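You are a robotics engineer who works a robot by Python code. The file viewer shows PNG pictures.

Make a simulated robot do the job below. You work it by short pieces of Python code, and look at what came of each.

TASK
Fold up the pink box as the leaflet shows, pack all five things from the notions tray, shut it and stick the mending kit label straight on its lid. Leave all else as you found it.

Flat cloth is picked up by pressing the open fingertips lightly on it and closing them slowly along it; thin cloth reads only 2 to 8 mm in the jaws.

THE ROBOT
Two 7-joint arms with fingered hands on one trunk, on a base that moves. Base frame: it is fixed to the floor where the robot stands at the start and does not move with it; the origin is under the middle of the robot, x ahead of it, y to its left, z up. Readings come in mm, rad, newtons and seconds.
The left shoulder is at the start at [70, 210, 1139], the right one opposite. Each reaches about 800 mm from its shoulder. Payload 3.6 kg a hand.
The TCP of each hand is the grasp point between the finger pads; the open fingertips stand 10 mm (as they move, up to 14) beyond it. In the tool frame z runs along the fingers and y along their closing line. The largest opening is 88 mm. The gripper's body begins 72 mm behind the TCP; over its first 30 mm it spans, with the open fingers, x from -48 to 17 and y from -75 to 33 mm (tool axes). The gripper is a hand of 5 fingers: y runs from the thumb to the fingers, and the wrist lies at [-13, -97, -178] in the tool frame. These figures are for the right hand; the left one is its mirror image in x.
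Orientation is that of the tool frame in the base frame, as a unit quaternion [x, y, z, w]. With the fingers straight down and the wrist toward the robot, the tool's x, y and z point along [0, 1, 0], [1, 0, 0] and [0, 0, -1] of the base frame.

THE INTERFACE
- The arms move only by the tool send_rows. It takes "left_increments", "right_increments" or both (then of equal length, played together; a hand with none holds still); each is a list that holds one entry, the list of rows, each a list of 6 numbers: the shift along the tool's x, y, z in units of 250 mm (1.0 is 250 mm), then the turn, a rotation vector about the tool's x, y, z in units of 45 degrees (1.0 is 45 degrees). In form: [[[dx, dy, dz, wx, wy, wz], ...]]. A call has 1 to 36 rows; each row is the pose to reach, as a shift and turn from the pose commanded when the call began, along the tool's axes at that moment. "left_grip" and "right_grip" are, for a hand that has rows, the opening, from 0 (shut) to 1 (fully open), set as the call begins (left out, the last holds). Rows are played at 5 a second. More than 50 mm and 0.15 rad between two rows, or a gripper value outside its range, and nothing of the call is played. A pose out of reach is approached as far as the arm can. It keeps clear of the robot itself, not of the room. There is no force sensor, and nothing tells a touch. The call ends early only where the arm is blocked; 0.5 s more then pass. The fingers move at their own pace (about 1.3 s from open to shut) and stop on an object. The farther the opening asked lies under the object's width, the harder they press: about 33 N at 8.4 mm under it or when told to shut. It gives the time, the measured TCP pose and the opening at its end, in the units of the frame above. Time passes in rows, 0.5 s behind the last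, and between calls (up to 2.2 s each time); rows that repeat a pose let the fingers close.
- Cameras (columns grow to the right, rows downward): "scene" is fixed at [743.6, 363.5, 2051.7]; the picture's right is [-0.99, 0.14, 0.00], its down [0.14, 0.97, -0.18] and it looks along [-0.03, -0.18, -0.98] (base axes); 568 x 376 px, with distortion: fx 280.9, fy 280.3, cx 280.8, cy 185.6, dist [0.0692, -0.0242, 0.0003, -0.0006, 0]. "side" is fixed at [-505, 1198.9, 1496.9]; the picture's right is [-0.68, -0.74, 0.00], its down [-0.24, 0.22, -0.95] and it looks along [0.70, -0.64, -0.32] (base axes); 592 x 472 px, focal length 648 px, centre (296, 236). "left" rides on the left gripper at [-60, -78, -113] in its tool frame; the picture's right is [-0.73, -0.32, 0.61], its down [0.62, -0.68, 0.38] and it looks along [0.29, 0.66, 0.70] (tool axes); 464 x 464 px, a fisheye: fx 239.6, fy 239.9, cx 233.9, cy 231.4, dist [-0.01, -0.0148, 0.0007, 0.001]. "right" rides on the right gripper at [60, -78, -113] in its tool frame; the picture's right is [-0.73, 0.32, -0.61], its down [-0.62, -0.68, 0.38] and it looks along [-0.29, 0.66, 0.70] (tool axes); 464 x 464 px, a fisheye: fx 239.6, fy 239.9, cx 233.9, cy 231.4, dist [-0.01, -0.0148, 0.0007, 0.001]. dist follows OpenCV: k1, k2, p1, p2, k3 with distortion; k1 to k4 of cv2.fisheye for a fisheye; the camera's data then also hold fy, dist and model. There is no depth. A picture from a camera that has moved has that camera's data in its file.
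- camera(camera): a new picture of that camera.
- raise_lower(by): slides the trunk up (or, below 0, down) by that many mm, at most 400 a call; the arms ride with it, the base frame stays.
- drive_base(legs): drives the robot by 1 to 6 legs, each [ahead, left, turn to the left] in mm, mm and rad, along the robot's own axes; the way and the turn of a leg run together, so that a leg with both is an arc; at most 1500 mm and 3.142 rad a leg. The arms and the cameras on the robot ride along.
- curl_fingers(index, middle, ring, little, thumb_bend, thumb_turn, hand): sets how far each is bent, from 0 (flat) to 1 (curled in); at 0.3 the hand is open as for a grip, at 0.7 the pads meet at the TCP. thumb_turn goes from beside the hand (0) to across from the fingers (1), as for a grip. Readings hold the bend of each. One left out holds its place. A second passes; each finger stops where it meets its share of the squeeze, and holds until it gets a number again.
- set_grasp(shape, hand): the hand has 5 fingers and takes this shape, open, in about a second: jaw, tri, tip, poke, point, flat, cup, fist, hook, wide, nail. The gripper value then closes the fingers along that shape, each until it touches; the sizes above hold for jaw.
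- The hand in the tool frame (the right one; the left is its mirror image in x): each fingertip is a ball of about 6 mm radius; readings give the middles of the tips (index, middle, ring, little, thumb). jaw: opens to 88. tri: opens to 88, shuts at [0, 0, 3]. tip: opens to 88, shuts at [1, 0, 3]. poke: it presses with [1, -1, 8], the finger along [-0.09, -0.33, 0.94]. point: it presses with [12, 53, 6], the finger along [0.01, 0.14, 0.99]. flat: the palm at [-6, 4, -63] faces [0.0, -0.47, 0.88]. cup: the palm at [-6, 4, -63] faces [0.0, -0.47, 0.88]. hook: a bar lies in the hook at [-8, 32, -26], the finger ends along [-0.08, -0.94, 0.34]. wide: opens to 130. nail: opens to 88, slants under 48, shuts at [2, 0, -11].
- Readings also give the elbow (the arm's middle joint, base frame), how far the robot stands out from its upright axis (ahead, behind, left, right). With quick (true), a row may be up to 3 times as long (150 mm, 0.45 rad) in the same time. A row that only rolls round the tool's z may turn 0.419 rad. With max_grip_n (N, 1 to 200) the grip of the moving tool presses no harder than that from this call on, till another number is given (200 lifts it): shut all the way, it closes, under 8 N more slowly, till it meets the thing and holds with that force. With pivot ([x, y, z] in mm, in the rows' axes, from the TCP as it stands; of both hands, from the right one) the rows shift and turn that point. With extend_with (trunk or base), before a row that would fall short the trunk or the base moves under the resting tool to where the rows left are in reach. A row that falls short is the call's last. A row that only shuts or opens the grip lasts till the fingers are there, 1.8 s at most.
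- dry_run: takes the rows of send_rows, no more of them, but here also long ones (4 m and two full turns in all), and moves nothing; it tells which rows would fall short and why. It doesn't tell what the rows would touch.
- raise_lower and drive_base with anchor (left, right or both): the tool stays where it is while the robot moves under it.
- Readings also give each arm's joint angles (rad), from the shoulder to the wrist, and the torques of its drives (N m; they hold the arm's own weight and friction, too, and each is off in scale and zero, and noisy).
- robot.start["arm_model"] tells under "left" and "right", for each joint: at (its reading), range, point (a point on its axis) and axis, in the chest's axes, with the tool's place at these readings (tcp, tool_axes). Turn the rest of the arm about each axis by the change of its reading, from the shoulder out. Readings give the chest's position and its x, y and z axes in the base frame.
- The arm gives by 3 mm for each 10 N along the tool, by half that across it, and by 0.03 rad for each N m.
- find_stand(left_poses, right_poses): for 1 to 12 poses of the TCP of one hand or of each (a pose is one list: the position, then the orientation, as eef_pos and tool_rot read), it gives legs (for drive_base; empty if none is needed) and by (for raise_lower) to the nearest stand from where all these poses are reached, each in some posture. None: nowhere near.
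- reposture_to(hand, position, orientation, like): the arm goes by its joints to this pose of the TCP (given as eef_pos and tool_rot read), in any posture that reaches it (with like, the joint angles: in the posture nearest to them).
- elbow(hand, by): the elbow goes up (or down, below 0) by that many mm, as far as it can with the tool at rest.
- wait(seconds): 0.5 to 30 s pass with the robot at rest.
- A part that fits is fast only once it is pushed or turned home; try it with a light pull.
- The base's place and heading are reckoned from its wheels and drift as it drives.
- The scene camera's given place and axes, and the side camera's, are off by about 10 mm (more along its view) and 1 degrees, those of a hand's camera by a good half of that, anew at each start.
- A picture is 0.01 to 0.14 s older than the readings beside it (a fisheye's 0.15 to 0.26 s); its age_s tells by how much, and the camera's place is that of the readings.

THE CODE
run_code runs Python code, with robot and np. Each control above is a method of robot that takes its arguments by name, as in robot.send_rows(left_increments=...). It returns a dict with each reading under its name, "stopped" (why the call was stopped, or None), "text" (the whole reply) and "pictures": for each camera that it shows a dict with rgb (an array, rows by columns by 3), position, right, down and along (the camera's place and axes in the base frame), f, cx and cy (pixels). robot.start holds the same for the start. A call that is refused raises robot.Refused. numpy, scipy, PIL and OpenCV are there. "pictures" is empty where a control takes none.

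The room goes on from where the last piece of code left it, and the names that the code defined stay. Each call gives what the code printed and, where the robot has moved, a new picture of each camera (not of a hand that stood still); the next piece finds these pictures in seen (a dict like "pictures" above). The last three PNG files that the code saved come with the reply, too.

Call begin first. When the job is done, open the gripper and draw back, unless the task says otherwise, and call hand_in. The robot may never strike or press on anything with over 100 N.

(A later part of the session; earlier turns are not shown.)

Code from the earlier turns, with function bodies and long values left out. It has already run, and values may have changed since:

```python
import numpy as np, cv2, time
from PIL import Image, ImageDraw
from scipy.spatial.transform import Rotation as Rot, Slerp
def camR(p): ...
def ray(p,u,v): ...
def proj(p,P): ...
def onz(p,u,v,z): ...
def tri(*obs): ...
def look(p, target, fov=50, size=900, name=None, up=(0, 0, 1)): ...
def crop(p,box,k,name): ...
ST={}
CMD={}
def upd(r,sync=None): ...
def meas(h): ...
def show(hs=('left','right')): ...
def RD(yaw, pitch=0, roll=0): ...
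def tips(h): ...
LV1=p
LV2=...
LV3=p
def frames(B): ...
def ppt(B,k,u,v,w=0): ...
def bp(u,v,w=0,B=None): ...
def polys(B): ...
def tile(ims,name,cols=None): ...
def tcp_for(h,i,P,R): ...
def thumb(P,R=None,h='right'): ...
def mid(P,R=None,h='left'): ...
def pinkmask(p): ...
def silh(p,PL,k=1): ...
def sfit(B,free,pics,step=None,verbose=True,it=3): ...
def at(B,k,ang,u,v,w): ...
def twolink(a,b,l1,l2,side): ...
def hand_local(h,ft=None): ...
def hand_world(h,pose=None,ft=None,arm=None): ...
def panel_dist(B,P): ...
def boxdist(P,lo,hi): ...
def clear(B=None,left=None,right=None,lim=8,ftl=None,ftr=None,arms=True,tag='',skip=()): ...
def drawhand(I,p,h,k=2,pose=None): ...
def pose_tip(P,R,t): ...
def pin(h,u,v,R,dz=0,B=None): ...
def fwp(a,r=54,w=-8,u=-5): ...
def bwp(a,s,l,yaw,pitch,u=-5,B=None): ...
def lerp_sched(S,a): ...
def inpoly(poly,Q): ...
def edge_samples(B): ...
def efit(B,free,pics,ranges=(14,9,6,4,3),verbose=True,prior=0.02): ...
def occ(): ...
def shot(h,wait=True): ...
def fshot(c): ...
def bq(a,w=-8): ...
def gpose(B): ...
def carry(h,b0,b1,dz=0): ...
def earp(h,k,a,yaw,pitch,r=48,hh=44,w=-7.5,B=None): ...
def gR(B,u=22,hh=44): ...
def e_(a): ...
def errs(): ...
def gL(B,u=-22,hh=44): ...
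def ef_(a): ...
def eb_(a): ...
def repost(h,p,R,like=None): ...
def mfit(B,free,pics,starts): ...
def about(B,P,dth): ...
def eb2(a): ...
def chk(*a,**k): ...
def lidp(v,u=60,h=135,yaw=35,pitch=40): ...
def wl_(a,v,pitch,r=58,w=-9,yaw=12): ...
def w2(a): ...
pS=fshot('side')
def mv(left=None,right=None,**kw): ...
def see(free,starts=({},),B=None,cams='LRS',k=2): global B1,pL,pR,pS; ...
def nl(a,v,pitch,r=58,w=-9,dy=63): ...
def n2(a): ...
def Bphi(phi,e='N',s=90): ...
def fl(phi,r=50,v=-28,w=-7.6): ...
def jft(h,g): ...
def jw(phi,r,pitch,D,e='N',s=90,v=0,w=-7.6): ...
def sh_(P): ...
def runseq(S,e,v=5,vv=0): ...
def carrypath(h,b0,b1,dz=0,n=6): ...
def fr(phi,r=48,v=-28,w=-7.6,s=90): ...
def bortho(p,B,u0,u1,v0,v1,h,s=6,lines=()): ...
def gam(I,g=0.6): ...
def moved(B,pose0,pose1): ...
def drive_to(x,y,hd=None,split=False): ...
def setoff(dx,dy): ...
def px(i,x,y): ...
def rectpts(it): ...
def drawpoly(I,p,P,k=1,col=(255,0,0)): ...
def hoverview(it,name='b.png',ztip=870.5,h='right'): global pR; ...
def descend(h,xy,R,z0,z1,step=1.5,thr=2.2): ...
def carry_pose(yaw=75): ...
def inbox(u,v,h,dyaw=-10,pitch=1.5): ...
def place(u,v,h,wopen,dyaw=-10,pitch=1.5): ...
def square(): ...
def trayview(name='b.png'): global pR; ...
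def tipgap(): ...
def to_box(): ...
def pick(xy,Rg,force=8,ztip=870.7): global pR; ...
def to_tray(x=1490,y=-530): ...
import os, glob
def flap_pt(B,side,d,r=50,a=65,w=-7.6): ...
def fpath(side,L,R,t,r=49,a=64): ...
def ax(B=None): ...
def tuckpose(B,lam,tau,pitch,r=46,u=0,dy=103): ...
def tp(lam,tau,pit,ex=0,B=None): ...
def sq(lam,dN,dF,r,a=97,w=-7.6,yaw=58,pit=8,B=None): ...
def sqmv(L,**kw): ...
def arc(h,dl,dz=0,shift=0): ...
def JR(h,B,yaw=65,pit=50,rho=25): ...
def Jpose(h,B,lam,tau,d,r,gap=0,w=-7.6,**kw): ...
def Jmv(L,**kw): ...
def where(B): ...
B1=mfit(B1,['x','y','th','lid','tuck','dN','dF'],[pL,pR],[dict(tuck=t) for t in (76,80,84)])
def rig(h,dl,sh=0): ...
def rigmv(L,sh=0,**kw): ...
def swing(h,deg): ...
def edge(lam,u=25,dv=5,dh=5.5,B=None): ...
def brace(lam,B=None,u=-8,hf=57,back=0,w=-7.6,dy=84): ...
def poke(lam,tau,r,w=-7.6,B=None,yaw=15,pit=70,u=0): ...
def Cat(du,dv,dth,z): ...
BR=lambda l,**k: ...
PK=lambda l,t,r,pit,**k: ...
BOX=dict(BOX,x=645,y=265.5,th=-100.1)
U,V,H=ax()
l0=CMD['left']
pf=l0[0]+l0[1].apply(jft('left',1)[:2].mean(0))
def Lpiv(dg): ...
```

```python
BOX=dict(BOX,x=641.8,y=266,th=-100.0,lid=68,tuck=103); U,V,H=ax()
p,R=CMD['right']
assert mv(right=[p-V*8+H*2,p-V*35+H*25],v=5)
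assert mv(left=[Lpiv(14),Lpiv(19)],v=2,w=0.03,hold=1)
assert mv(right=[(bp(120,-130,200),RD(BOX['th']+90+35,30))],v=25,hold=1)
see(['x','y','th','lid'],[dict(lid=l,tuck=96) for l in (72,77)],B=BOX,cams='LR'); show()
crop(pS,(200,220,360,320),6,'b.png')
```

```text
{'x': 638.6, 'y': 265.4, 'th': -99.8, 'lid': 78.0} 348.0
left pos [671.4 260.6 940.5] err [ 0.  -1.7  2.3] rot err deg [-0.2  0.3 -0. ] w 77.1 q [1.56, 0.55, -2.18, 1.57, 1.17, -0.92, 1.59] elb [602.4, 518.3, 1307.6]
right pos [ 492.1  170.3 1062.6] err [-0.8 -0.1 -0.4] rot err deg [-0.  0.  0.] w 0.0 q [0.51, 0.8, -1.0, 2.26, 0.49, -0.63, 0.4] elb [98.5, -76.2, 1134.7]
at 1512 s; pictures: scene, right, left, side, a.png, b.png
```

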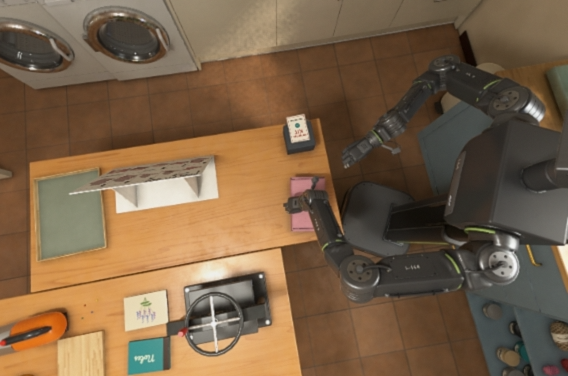

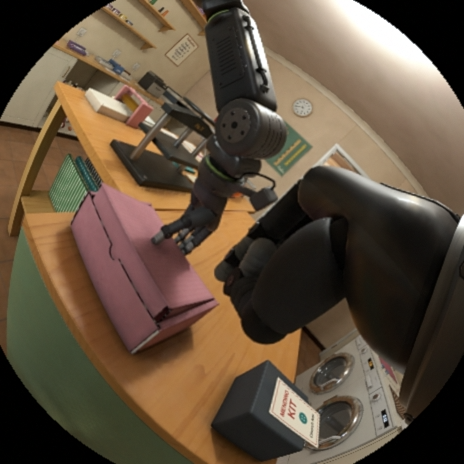

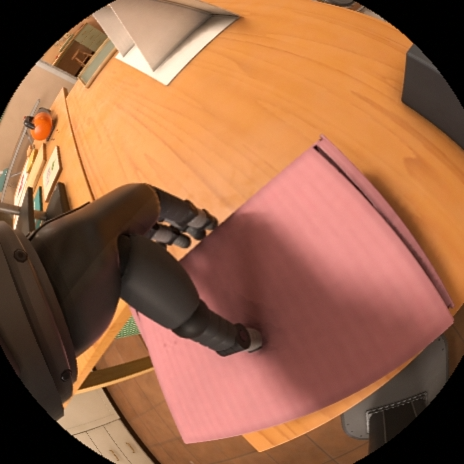

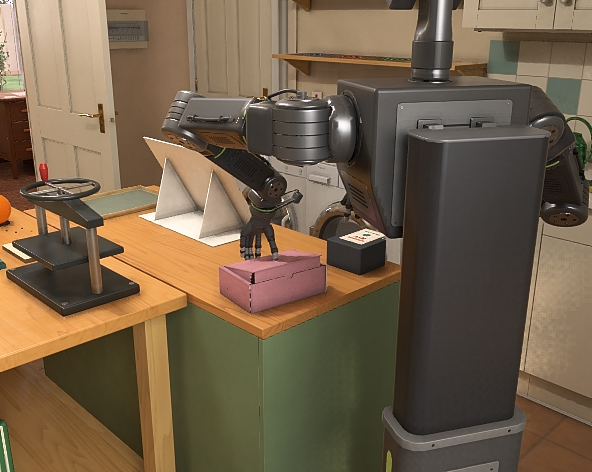

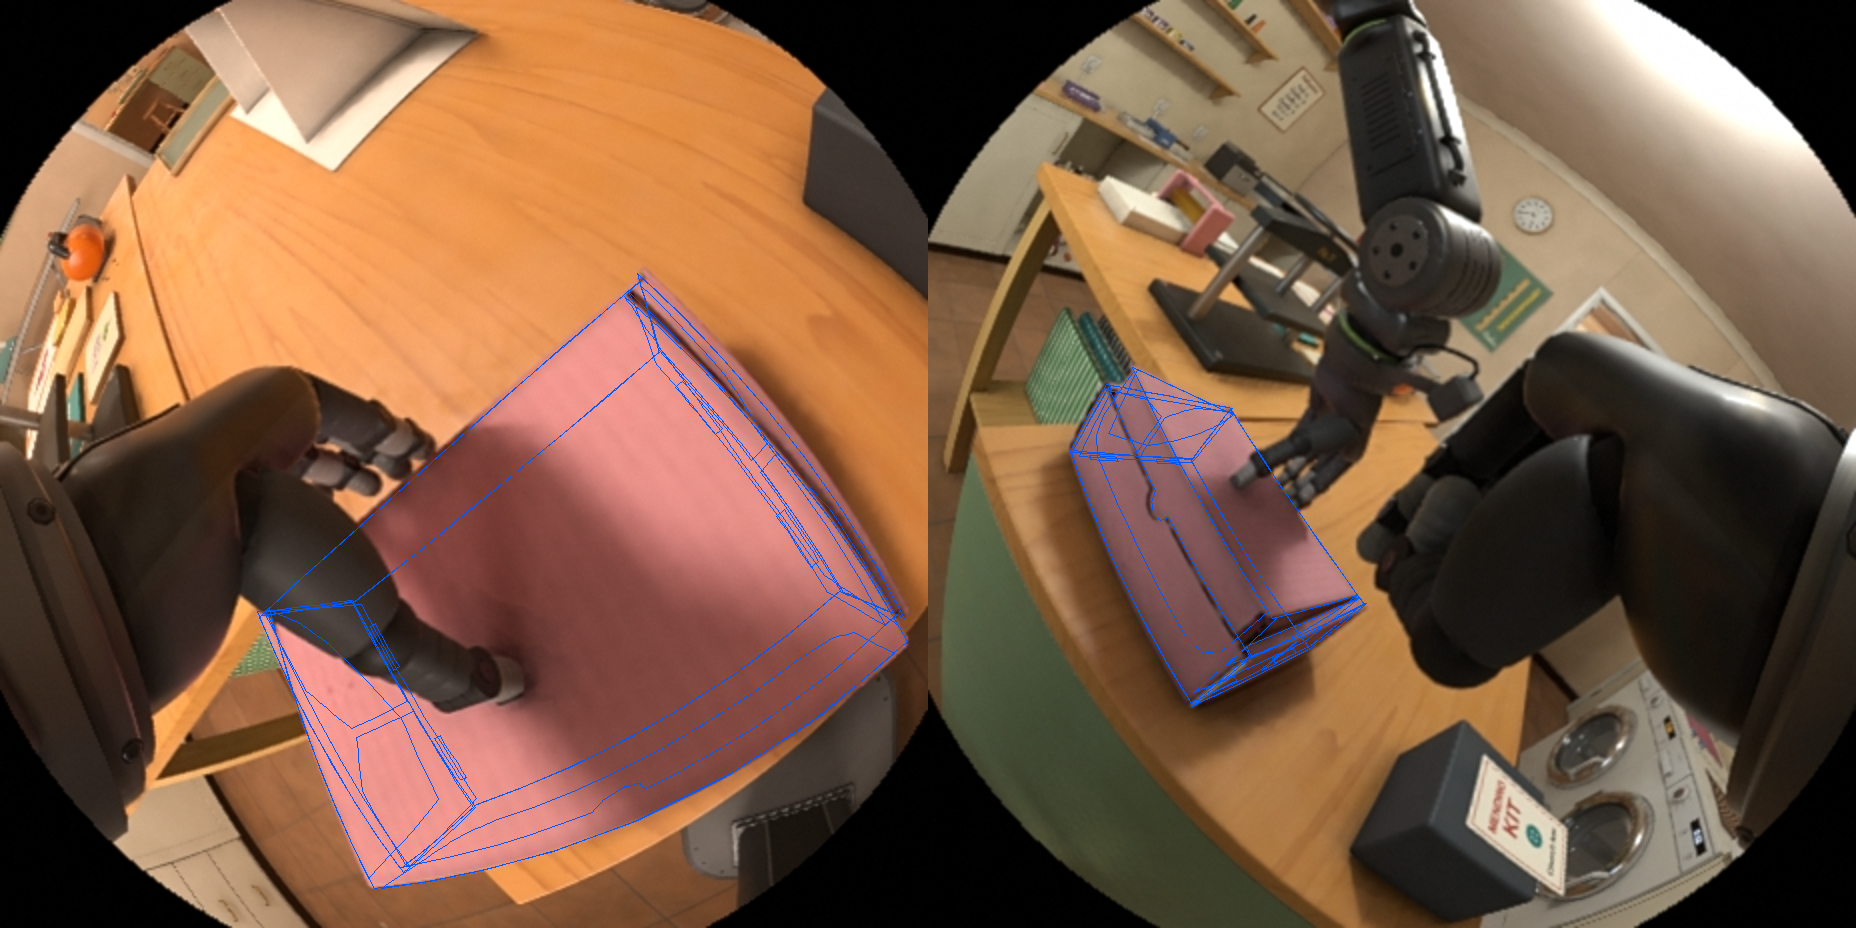

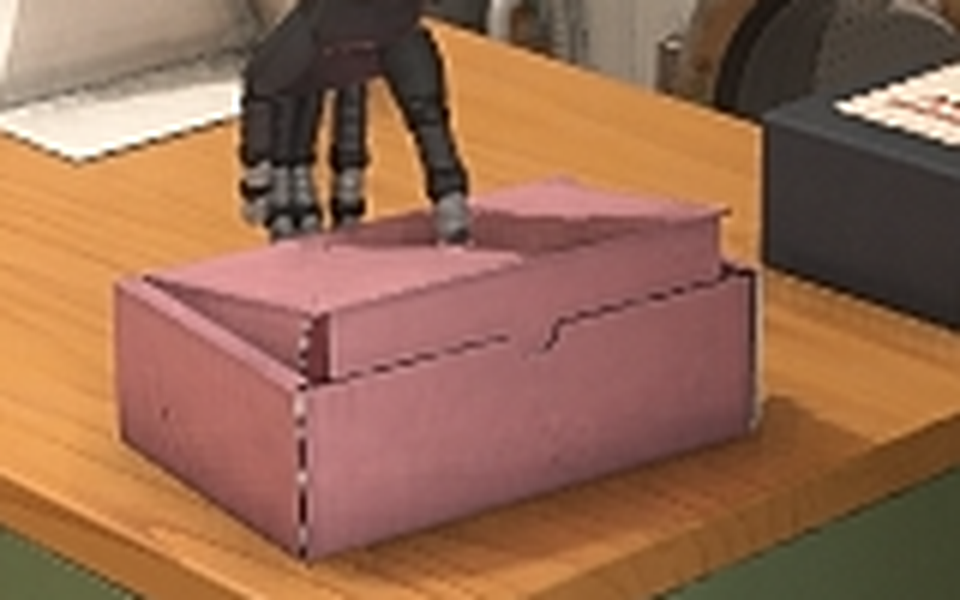

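```python
BOX=dict(B1); U,V,H=ax()
for dg in (23,27,30.5):
    assert mv(left=[Lpiv(dg)],v=2,w=0.03,hold=1)
    print(dg,(meas('left')[0]-CMD['left'][0]).round(1),sh_(tips('left')[4]).round(1))
see(['x','y','th','lid'],[dict(lid=l,tuck=90) for l in (84,88,91)],B=BOX,cams='LR')
crop(pS,(200,220,360,320),6,'b.png')
```

```text
23 [ 0.6 -1.7  2.5] [[ -0.1 -11.7  85.2]]
27 [ 0.4 -2.6  4.3] [[ -0.2 -13.8  80.8]]
30.5 [ 0.7 -1.9  2.4] [[  0.1 -14.1  73. ]]
{'x': 637.5, 'y': 264.0, 'th': -99.5, 'lid': 89.9} 448.0
at 1518 s; pictures: scene, left, side, a.png, b.png
```

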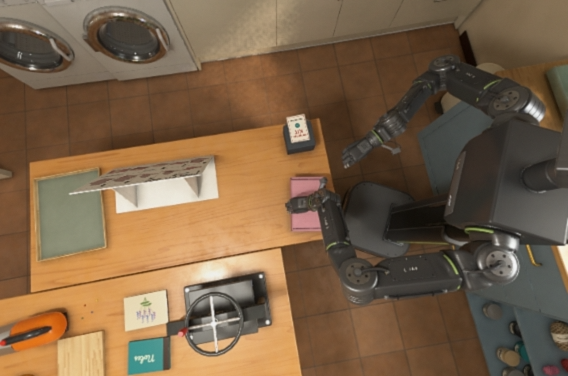

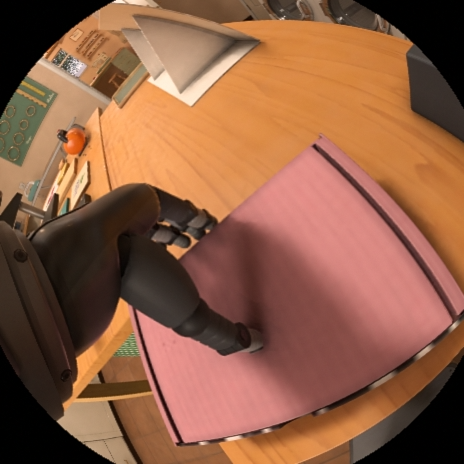

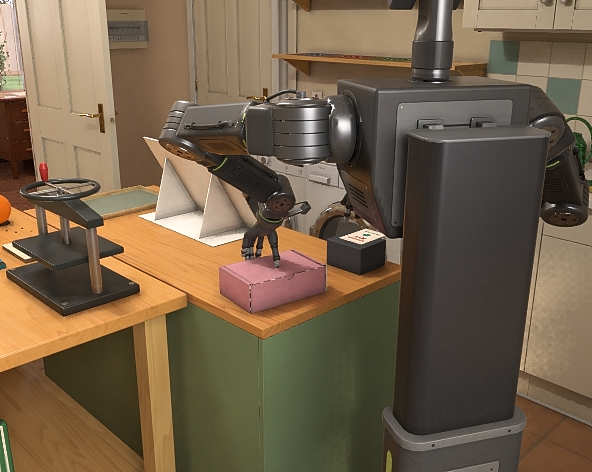

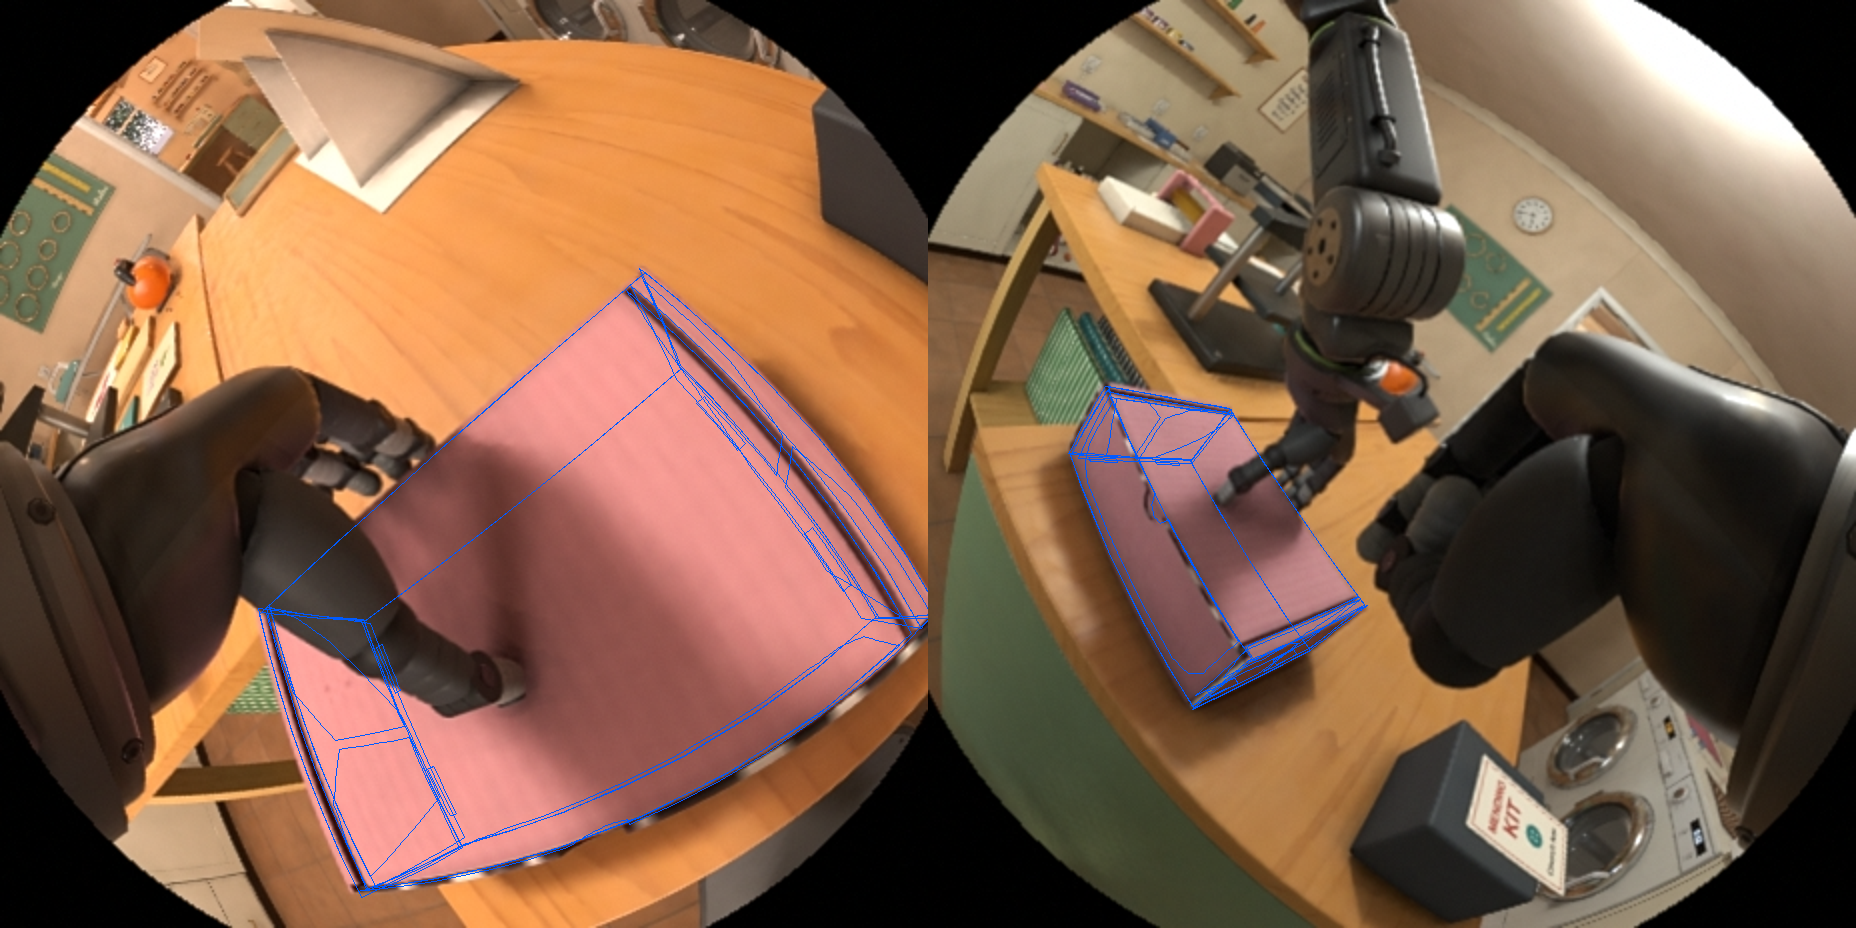

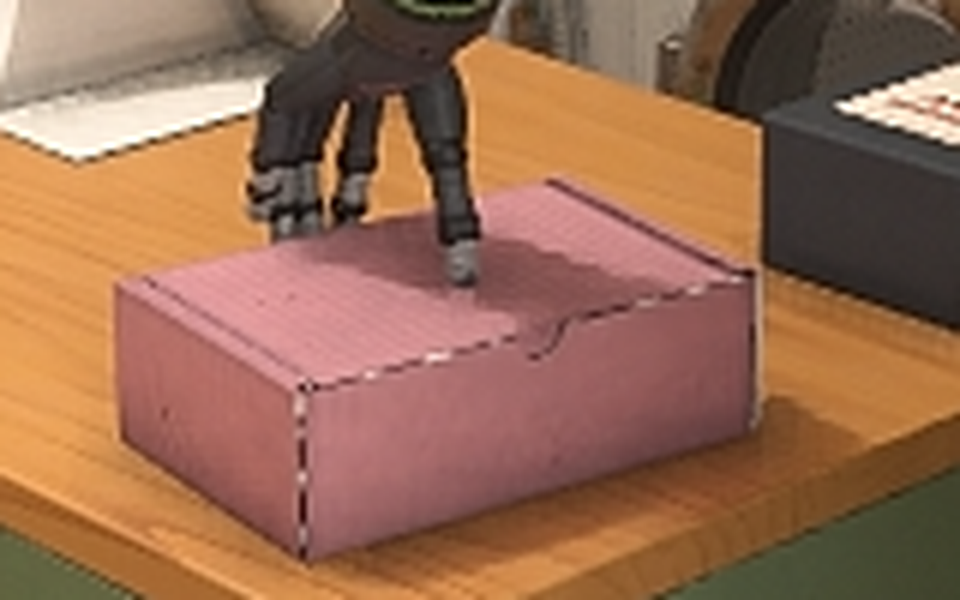

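```python
BOX=dict(B1); U,V,H=ax()
p,R=CMD['left']
assert mv(left=[p+H*4+V*1,p+H*12+V*6,p+H*60+V*12],v=5)
assert mv(left=[(bp(-150,-20,220),RD(BOX['th']+90-35,0))],v=25,hold=1)
upd(robot.wait(seconds=3))
see(['x','y','th','lid'],[dict(lid=l,tuck=90) for l in (80,85,89)],B=BOX,cams='LR')
crop(pS,(200,220,360,320),6,'b.png')
```

```text
{'x': 635.2, 'y': 264.5, 'th': -99.4, 'lid': 90.2} 564.0
at 1530 s; pictures: scene, left, side, a.png, b.png
```

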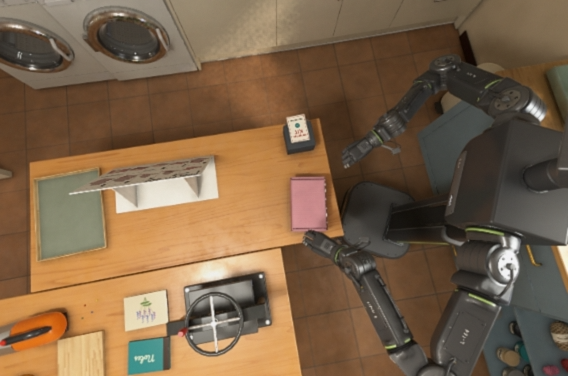

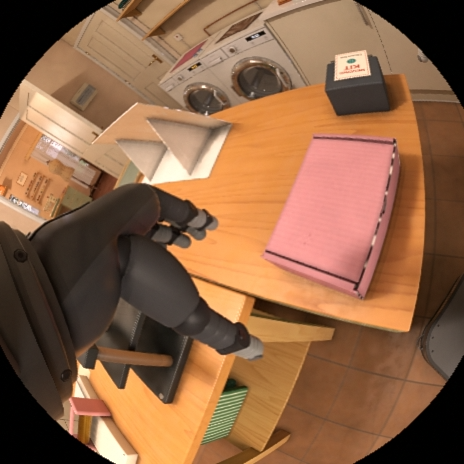

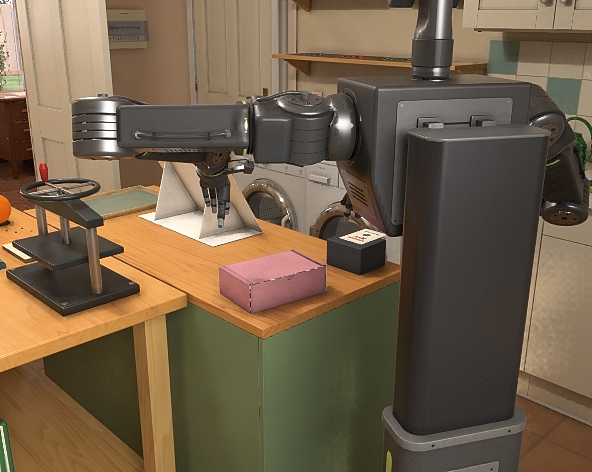

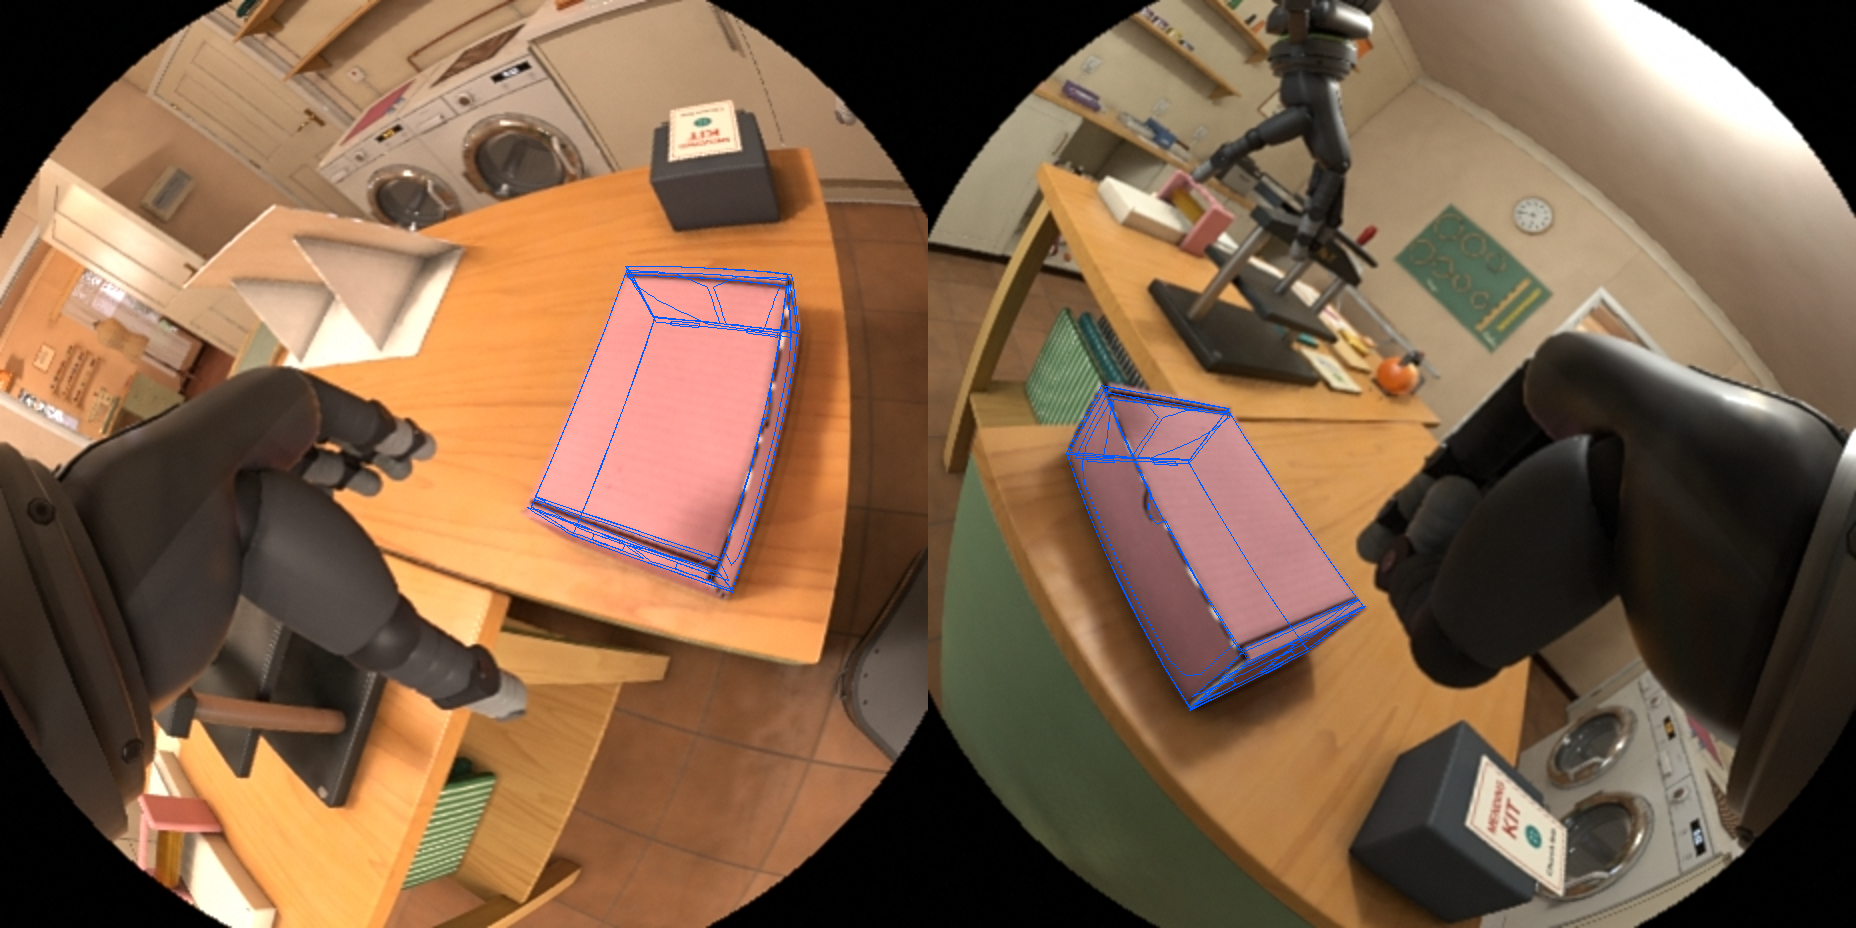

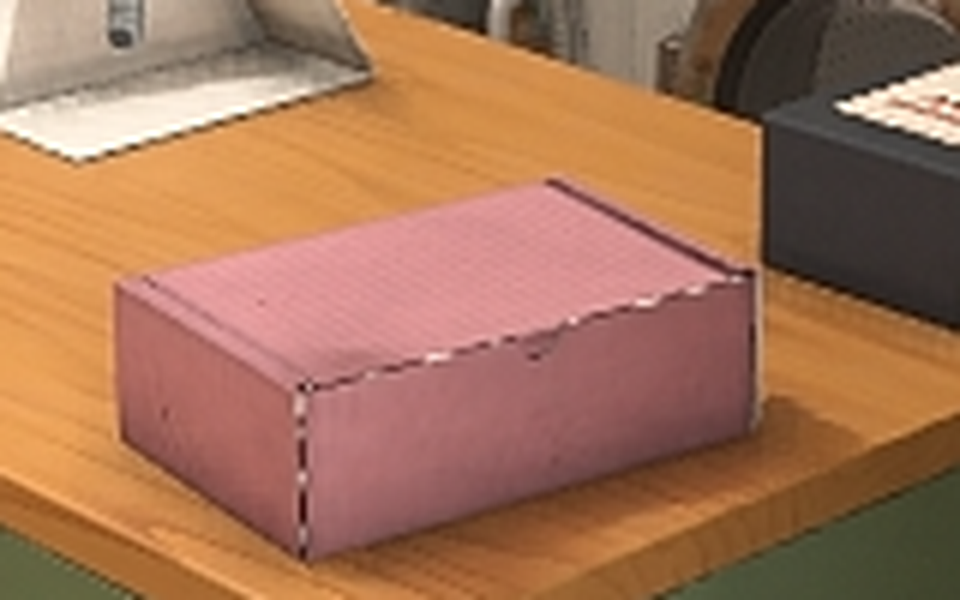

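```python
BOX=dict(B1,tuck=90)
print([ (f,os.path.getsize(f)) for f in sorted(glob.glob('*.png'),key=os.path.getmtime)])
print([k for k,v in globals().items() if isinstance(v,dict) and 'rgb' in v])
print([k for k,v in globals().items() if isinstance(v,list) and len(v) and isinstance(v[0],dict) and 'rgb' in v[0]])
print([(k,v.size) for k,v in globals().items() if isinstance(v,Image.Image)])
```

```text
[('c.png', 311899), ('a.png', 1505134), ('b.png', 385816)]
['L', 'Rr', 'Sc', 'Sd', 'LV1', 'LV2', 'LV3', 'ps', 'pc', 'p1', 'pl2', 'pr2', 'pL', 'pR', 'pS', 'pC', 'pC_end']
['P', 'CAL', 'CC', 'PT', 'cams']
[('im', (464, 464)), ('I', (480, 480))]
at 1530 s; pictures: none, as the robot has not moved
```

```python
tile([Image.fromarray(p['rgb']).resize((928,928),Image.LANCZOS) for p in (LV1,LV2,LV3)],'a.png')
for p in (LV1,LV2,LV3): print(p['position'],p['along'])
```

```text
[1129.4 -170.2 1130.6] [ 0.5  0.8 -0.4]
[1318.7 -115.  1132.1] [ 0.7  0.6 -0.4]
[1249.1 -132.4 1100.8] [ 0.6  0.7 -0.4]
at 1530 s; pictures: none, as the robot has not moved
```

```python
I=Image.open('a.png'); I.resize((2088,696),Image.LANCZOS).save('b.png')
```

```text
at 1530 s; pictures: none, as the robot has not moved
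```

View /workdir/runs/start0/b.png

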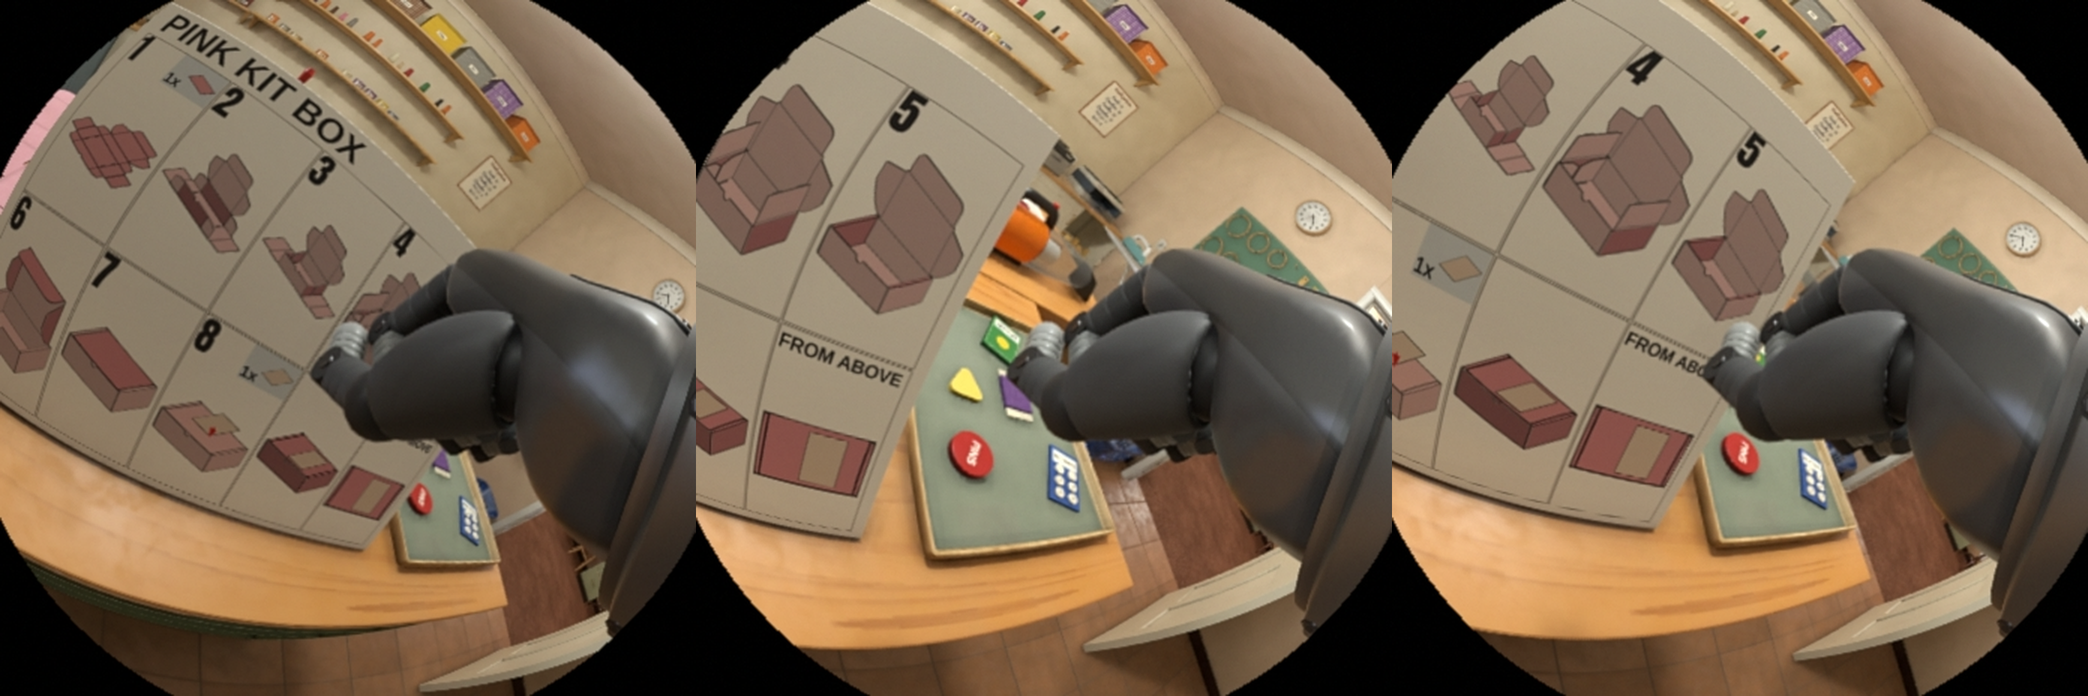

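```python
def rect(p,cs,W=212,Hh=139,s=4,m=25):
    R=camR(p); ds=np.array([ray(p,u,v)[1] for u,v in cs]); c=ds.mean(0); c/=np.linalg.norm(c)
    e1=np.cross(c,[0,0,1]); e1/=np.linalg.norm(e1); e2=np.cross(c,e1)
    xy=np.c_[ds@e1/(ds@c),ds@e2/(ds@c)].astype(np.float32)
    Hm=cv2.getPerspectiveTransform(np.float32([[0,0],[W,0],[W,Hh],[0,Hh]]),xy)
    X,Y=np.meshgrid(np.arange(-m,W+m,1/s),np.arange(-m,Hh+m,1/s)); q=np.c_[X.ravel(),Y.ravel(),np.ones(X.size)]@Hm.T; q=q[:,:2]/q[:,2:]
    uv=proj(p,np.array(p['position'])+100*(c+q[:,:1]*e1+q[:,1:]*e2)).astype(np.float32)
    I=Image.fromarray(cv2.remap(p['rgb'],uv[:,0].reshape(X.shape),uv[:,1].reshape(X.shape),cv2.INTER_CUBIC)); D=ImageDraw.Draw(I)
    for u in range(-100,101,20): D.line([((u+W/2+m)*s,0),((u+W/2+m)*s,20)],fill=(0,0,255)); D.text(((u+W/2+m)*s+2,22),str(u),fill=(0,0,0))
    for v in range(-60,61,20): D.line([(0,(Hh/2-v+m)*s),(20,(Hh/2-v+m)*s)],fill=(0,0,255)); D.text((22,(Hh/2-v+m)*s),str(v),fill=(0,0,0))
    return I
a=rect(LV2,[(44.2,273.5),(119.5,294.8),(106.8,330.2),(38.2,314.8)])
b=Image.fromarray(look(LV3,np.array(LV3['position'])+100*ray(LV3,80,262)[1],fov=45,size=756)['rgb'])
tile([gam(a,0.7),gam(b,0.7)],'c.png'); Image.open('c.png').save('c.png')
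```

```text
at 1530 s; pictures: none, as the robot has not moved
```

View /workdir/runs/start0/c.png

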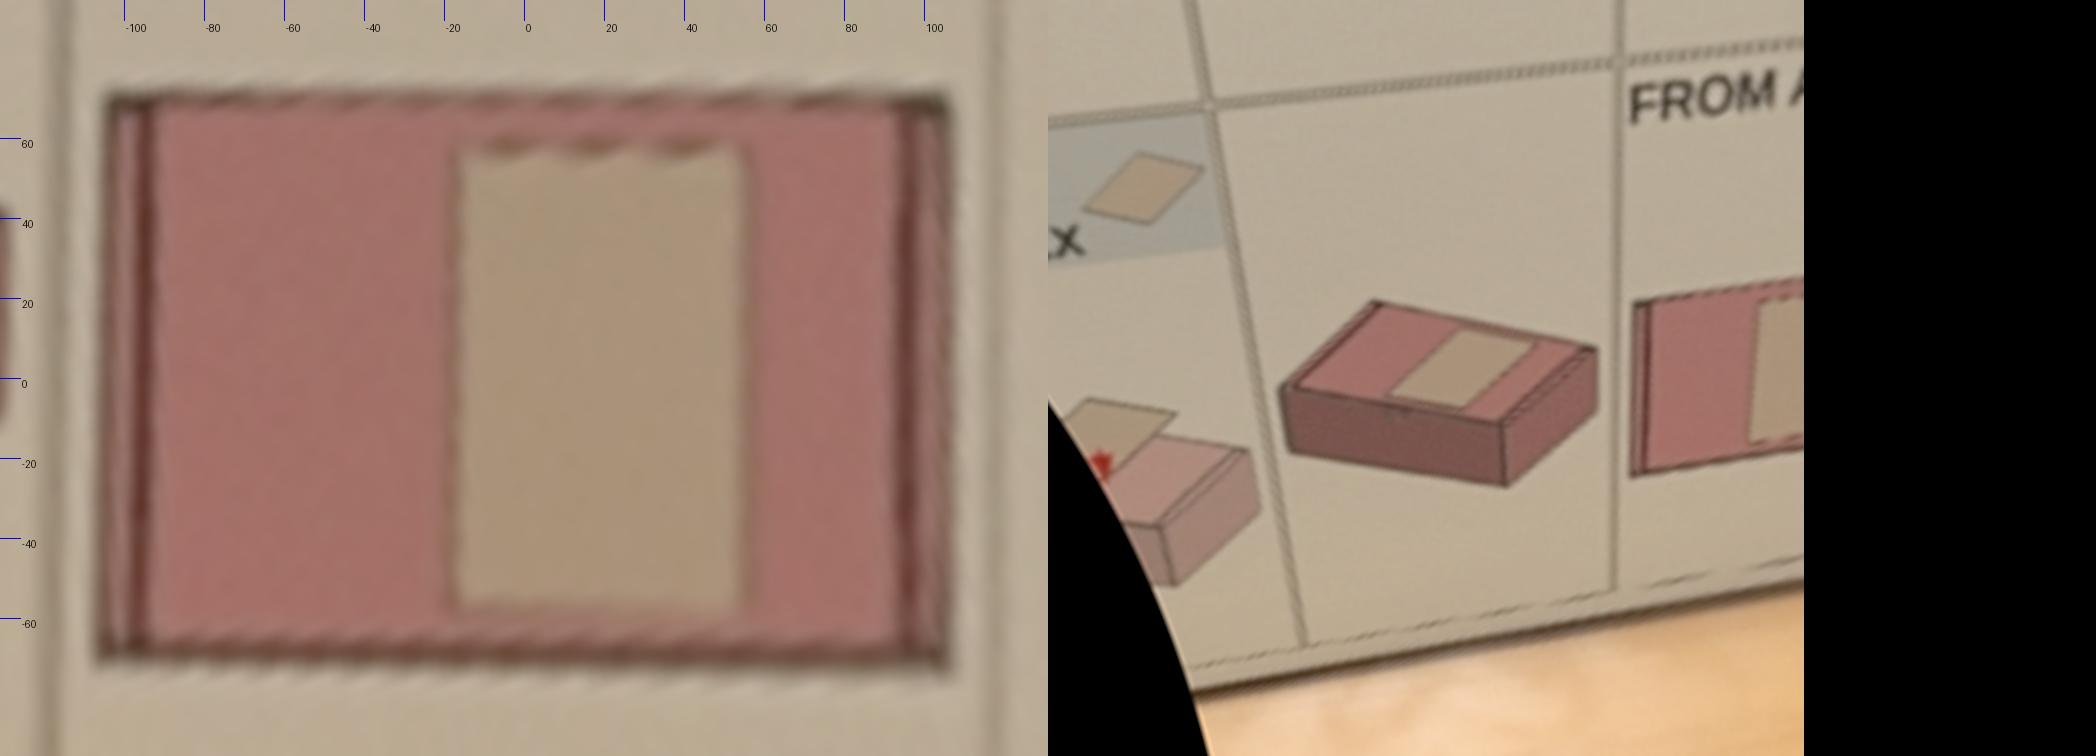

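```python
R1=RD(5,35)
wr=[(np.array([470,0,1060.]),R1),(np.array([490,-170,1010.]),R1)]
for p in wr: clear(BOX,right=p,lim=40)
assert mv(right=wr,v=30,hold=1)
D1=shot('right')
wr=[(np.array([490,-190,935.]),RD(12,45))]
for p in wr: clear(BOX,right=p,lim=40)
assert mv(right=wr,v=25,hold=1)
D2=shot('right')
tile([look(D,(610,-70,925),fov=45,size=900)['rgb'] for D in (D1,D2)],'a.png')
```

```text
hands 401 (cam/cam) 
 hands 556 (cam/cam) 
 hands 591 (ixT/ix1)
at 1538 s; pictures: scene, right, side, a.png
```

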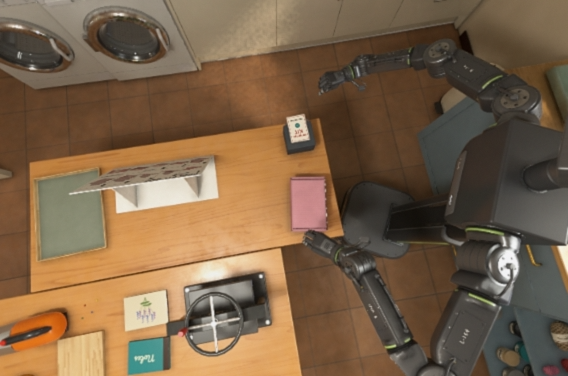

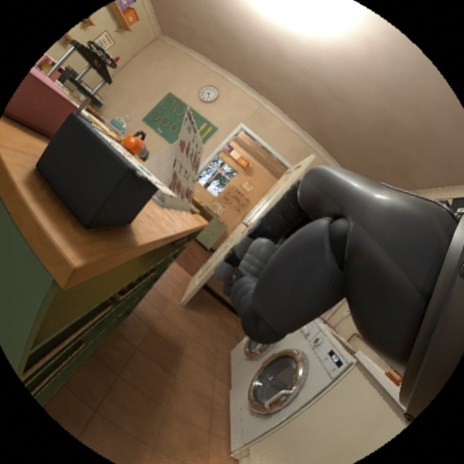

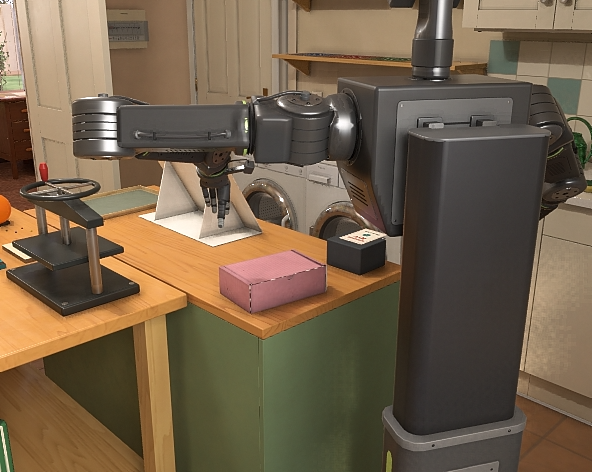

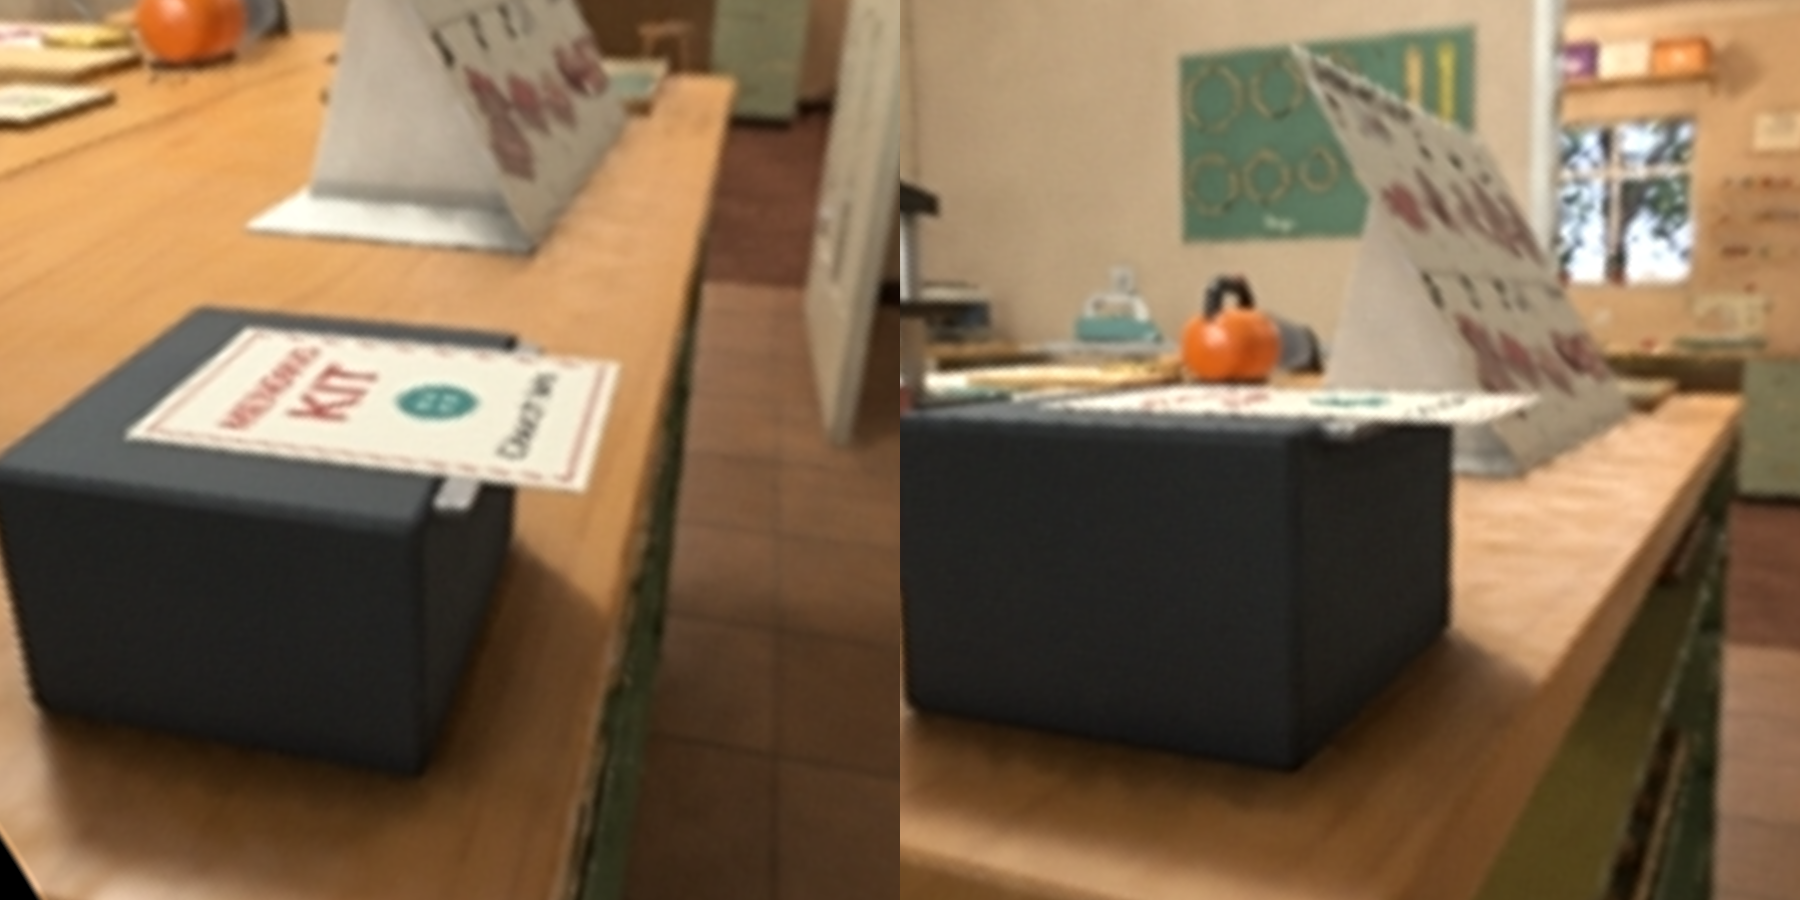

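```python
V1,V2=[look(D,(610,-70,925),fov=45,size=900) for D in (D1,D2)]
for n,a,b in (('TL',(125,437),(140,407)),('TR',(243,326),(240,390)),('BR',(620,362),(641,396)),('BL',(586,492),(585,422))):
    print(n,tri((V1,*a),(V2,*b)), onz(V1,*a,937))
print('plate',onz(V1,470,505,935),onz(V1,435,505,935))
for az in (90,70,55):
    Rg=RD(az,90); P=np.array([612,-100,937.])
    poses=[list(map(float,np.r_[P+d,Rg.as_quat()])) for d in ([0,0,0],-Rg.apply([0,0,60]),[0,0,80])]
    r=robot.find_stand(right_poses=poses); print(az,r['text'][:400])
```

```text
TL (array([579.8,   2.9, 935.6]), array([1.9, 1.9])) [575.3   2.3 937. ]
TR (array([642.7,   5.6, 938.1]), array([5.1, 5.1])) [652.6   5.1 937. ]
BR (array([ 652.5, -109.2,  936.6]), array([0.4, 0.4])) [ 651.1 -109.   937. ]
BL (array([ 578.1, -110.7,  935.9]), array([1.8, 1.8])) [ 574.7 -109.3  937. ]
plate [566.4 -85.1 935. ] [564.6 -77.7 935. ]
90 legs: [[225.0, -225.0, 0.0], [0.0, 0.0, 0.262]]
by: -300.0
70 legs: [[150.0, -150.0, 0.0], [0.0, 0.0, 0.262]]
by: -300.0
55 legs: [[150.0, -150.0, 0.0]]
by: -300.0
at 1541 s; pictures: scene, side
```

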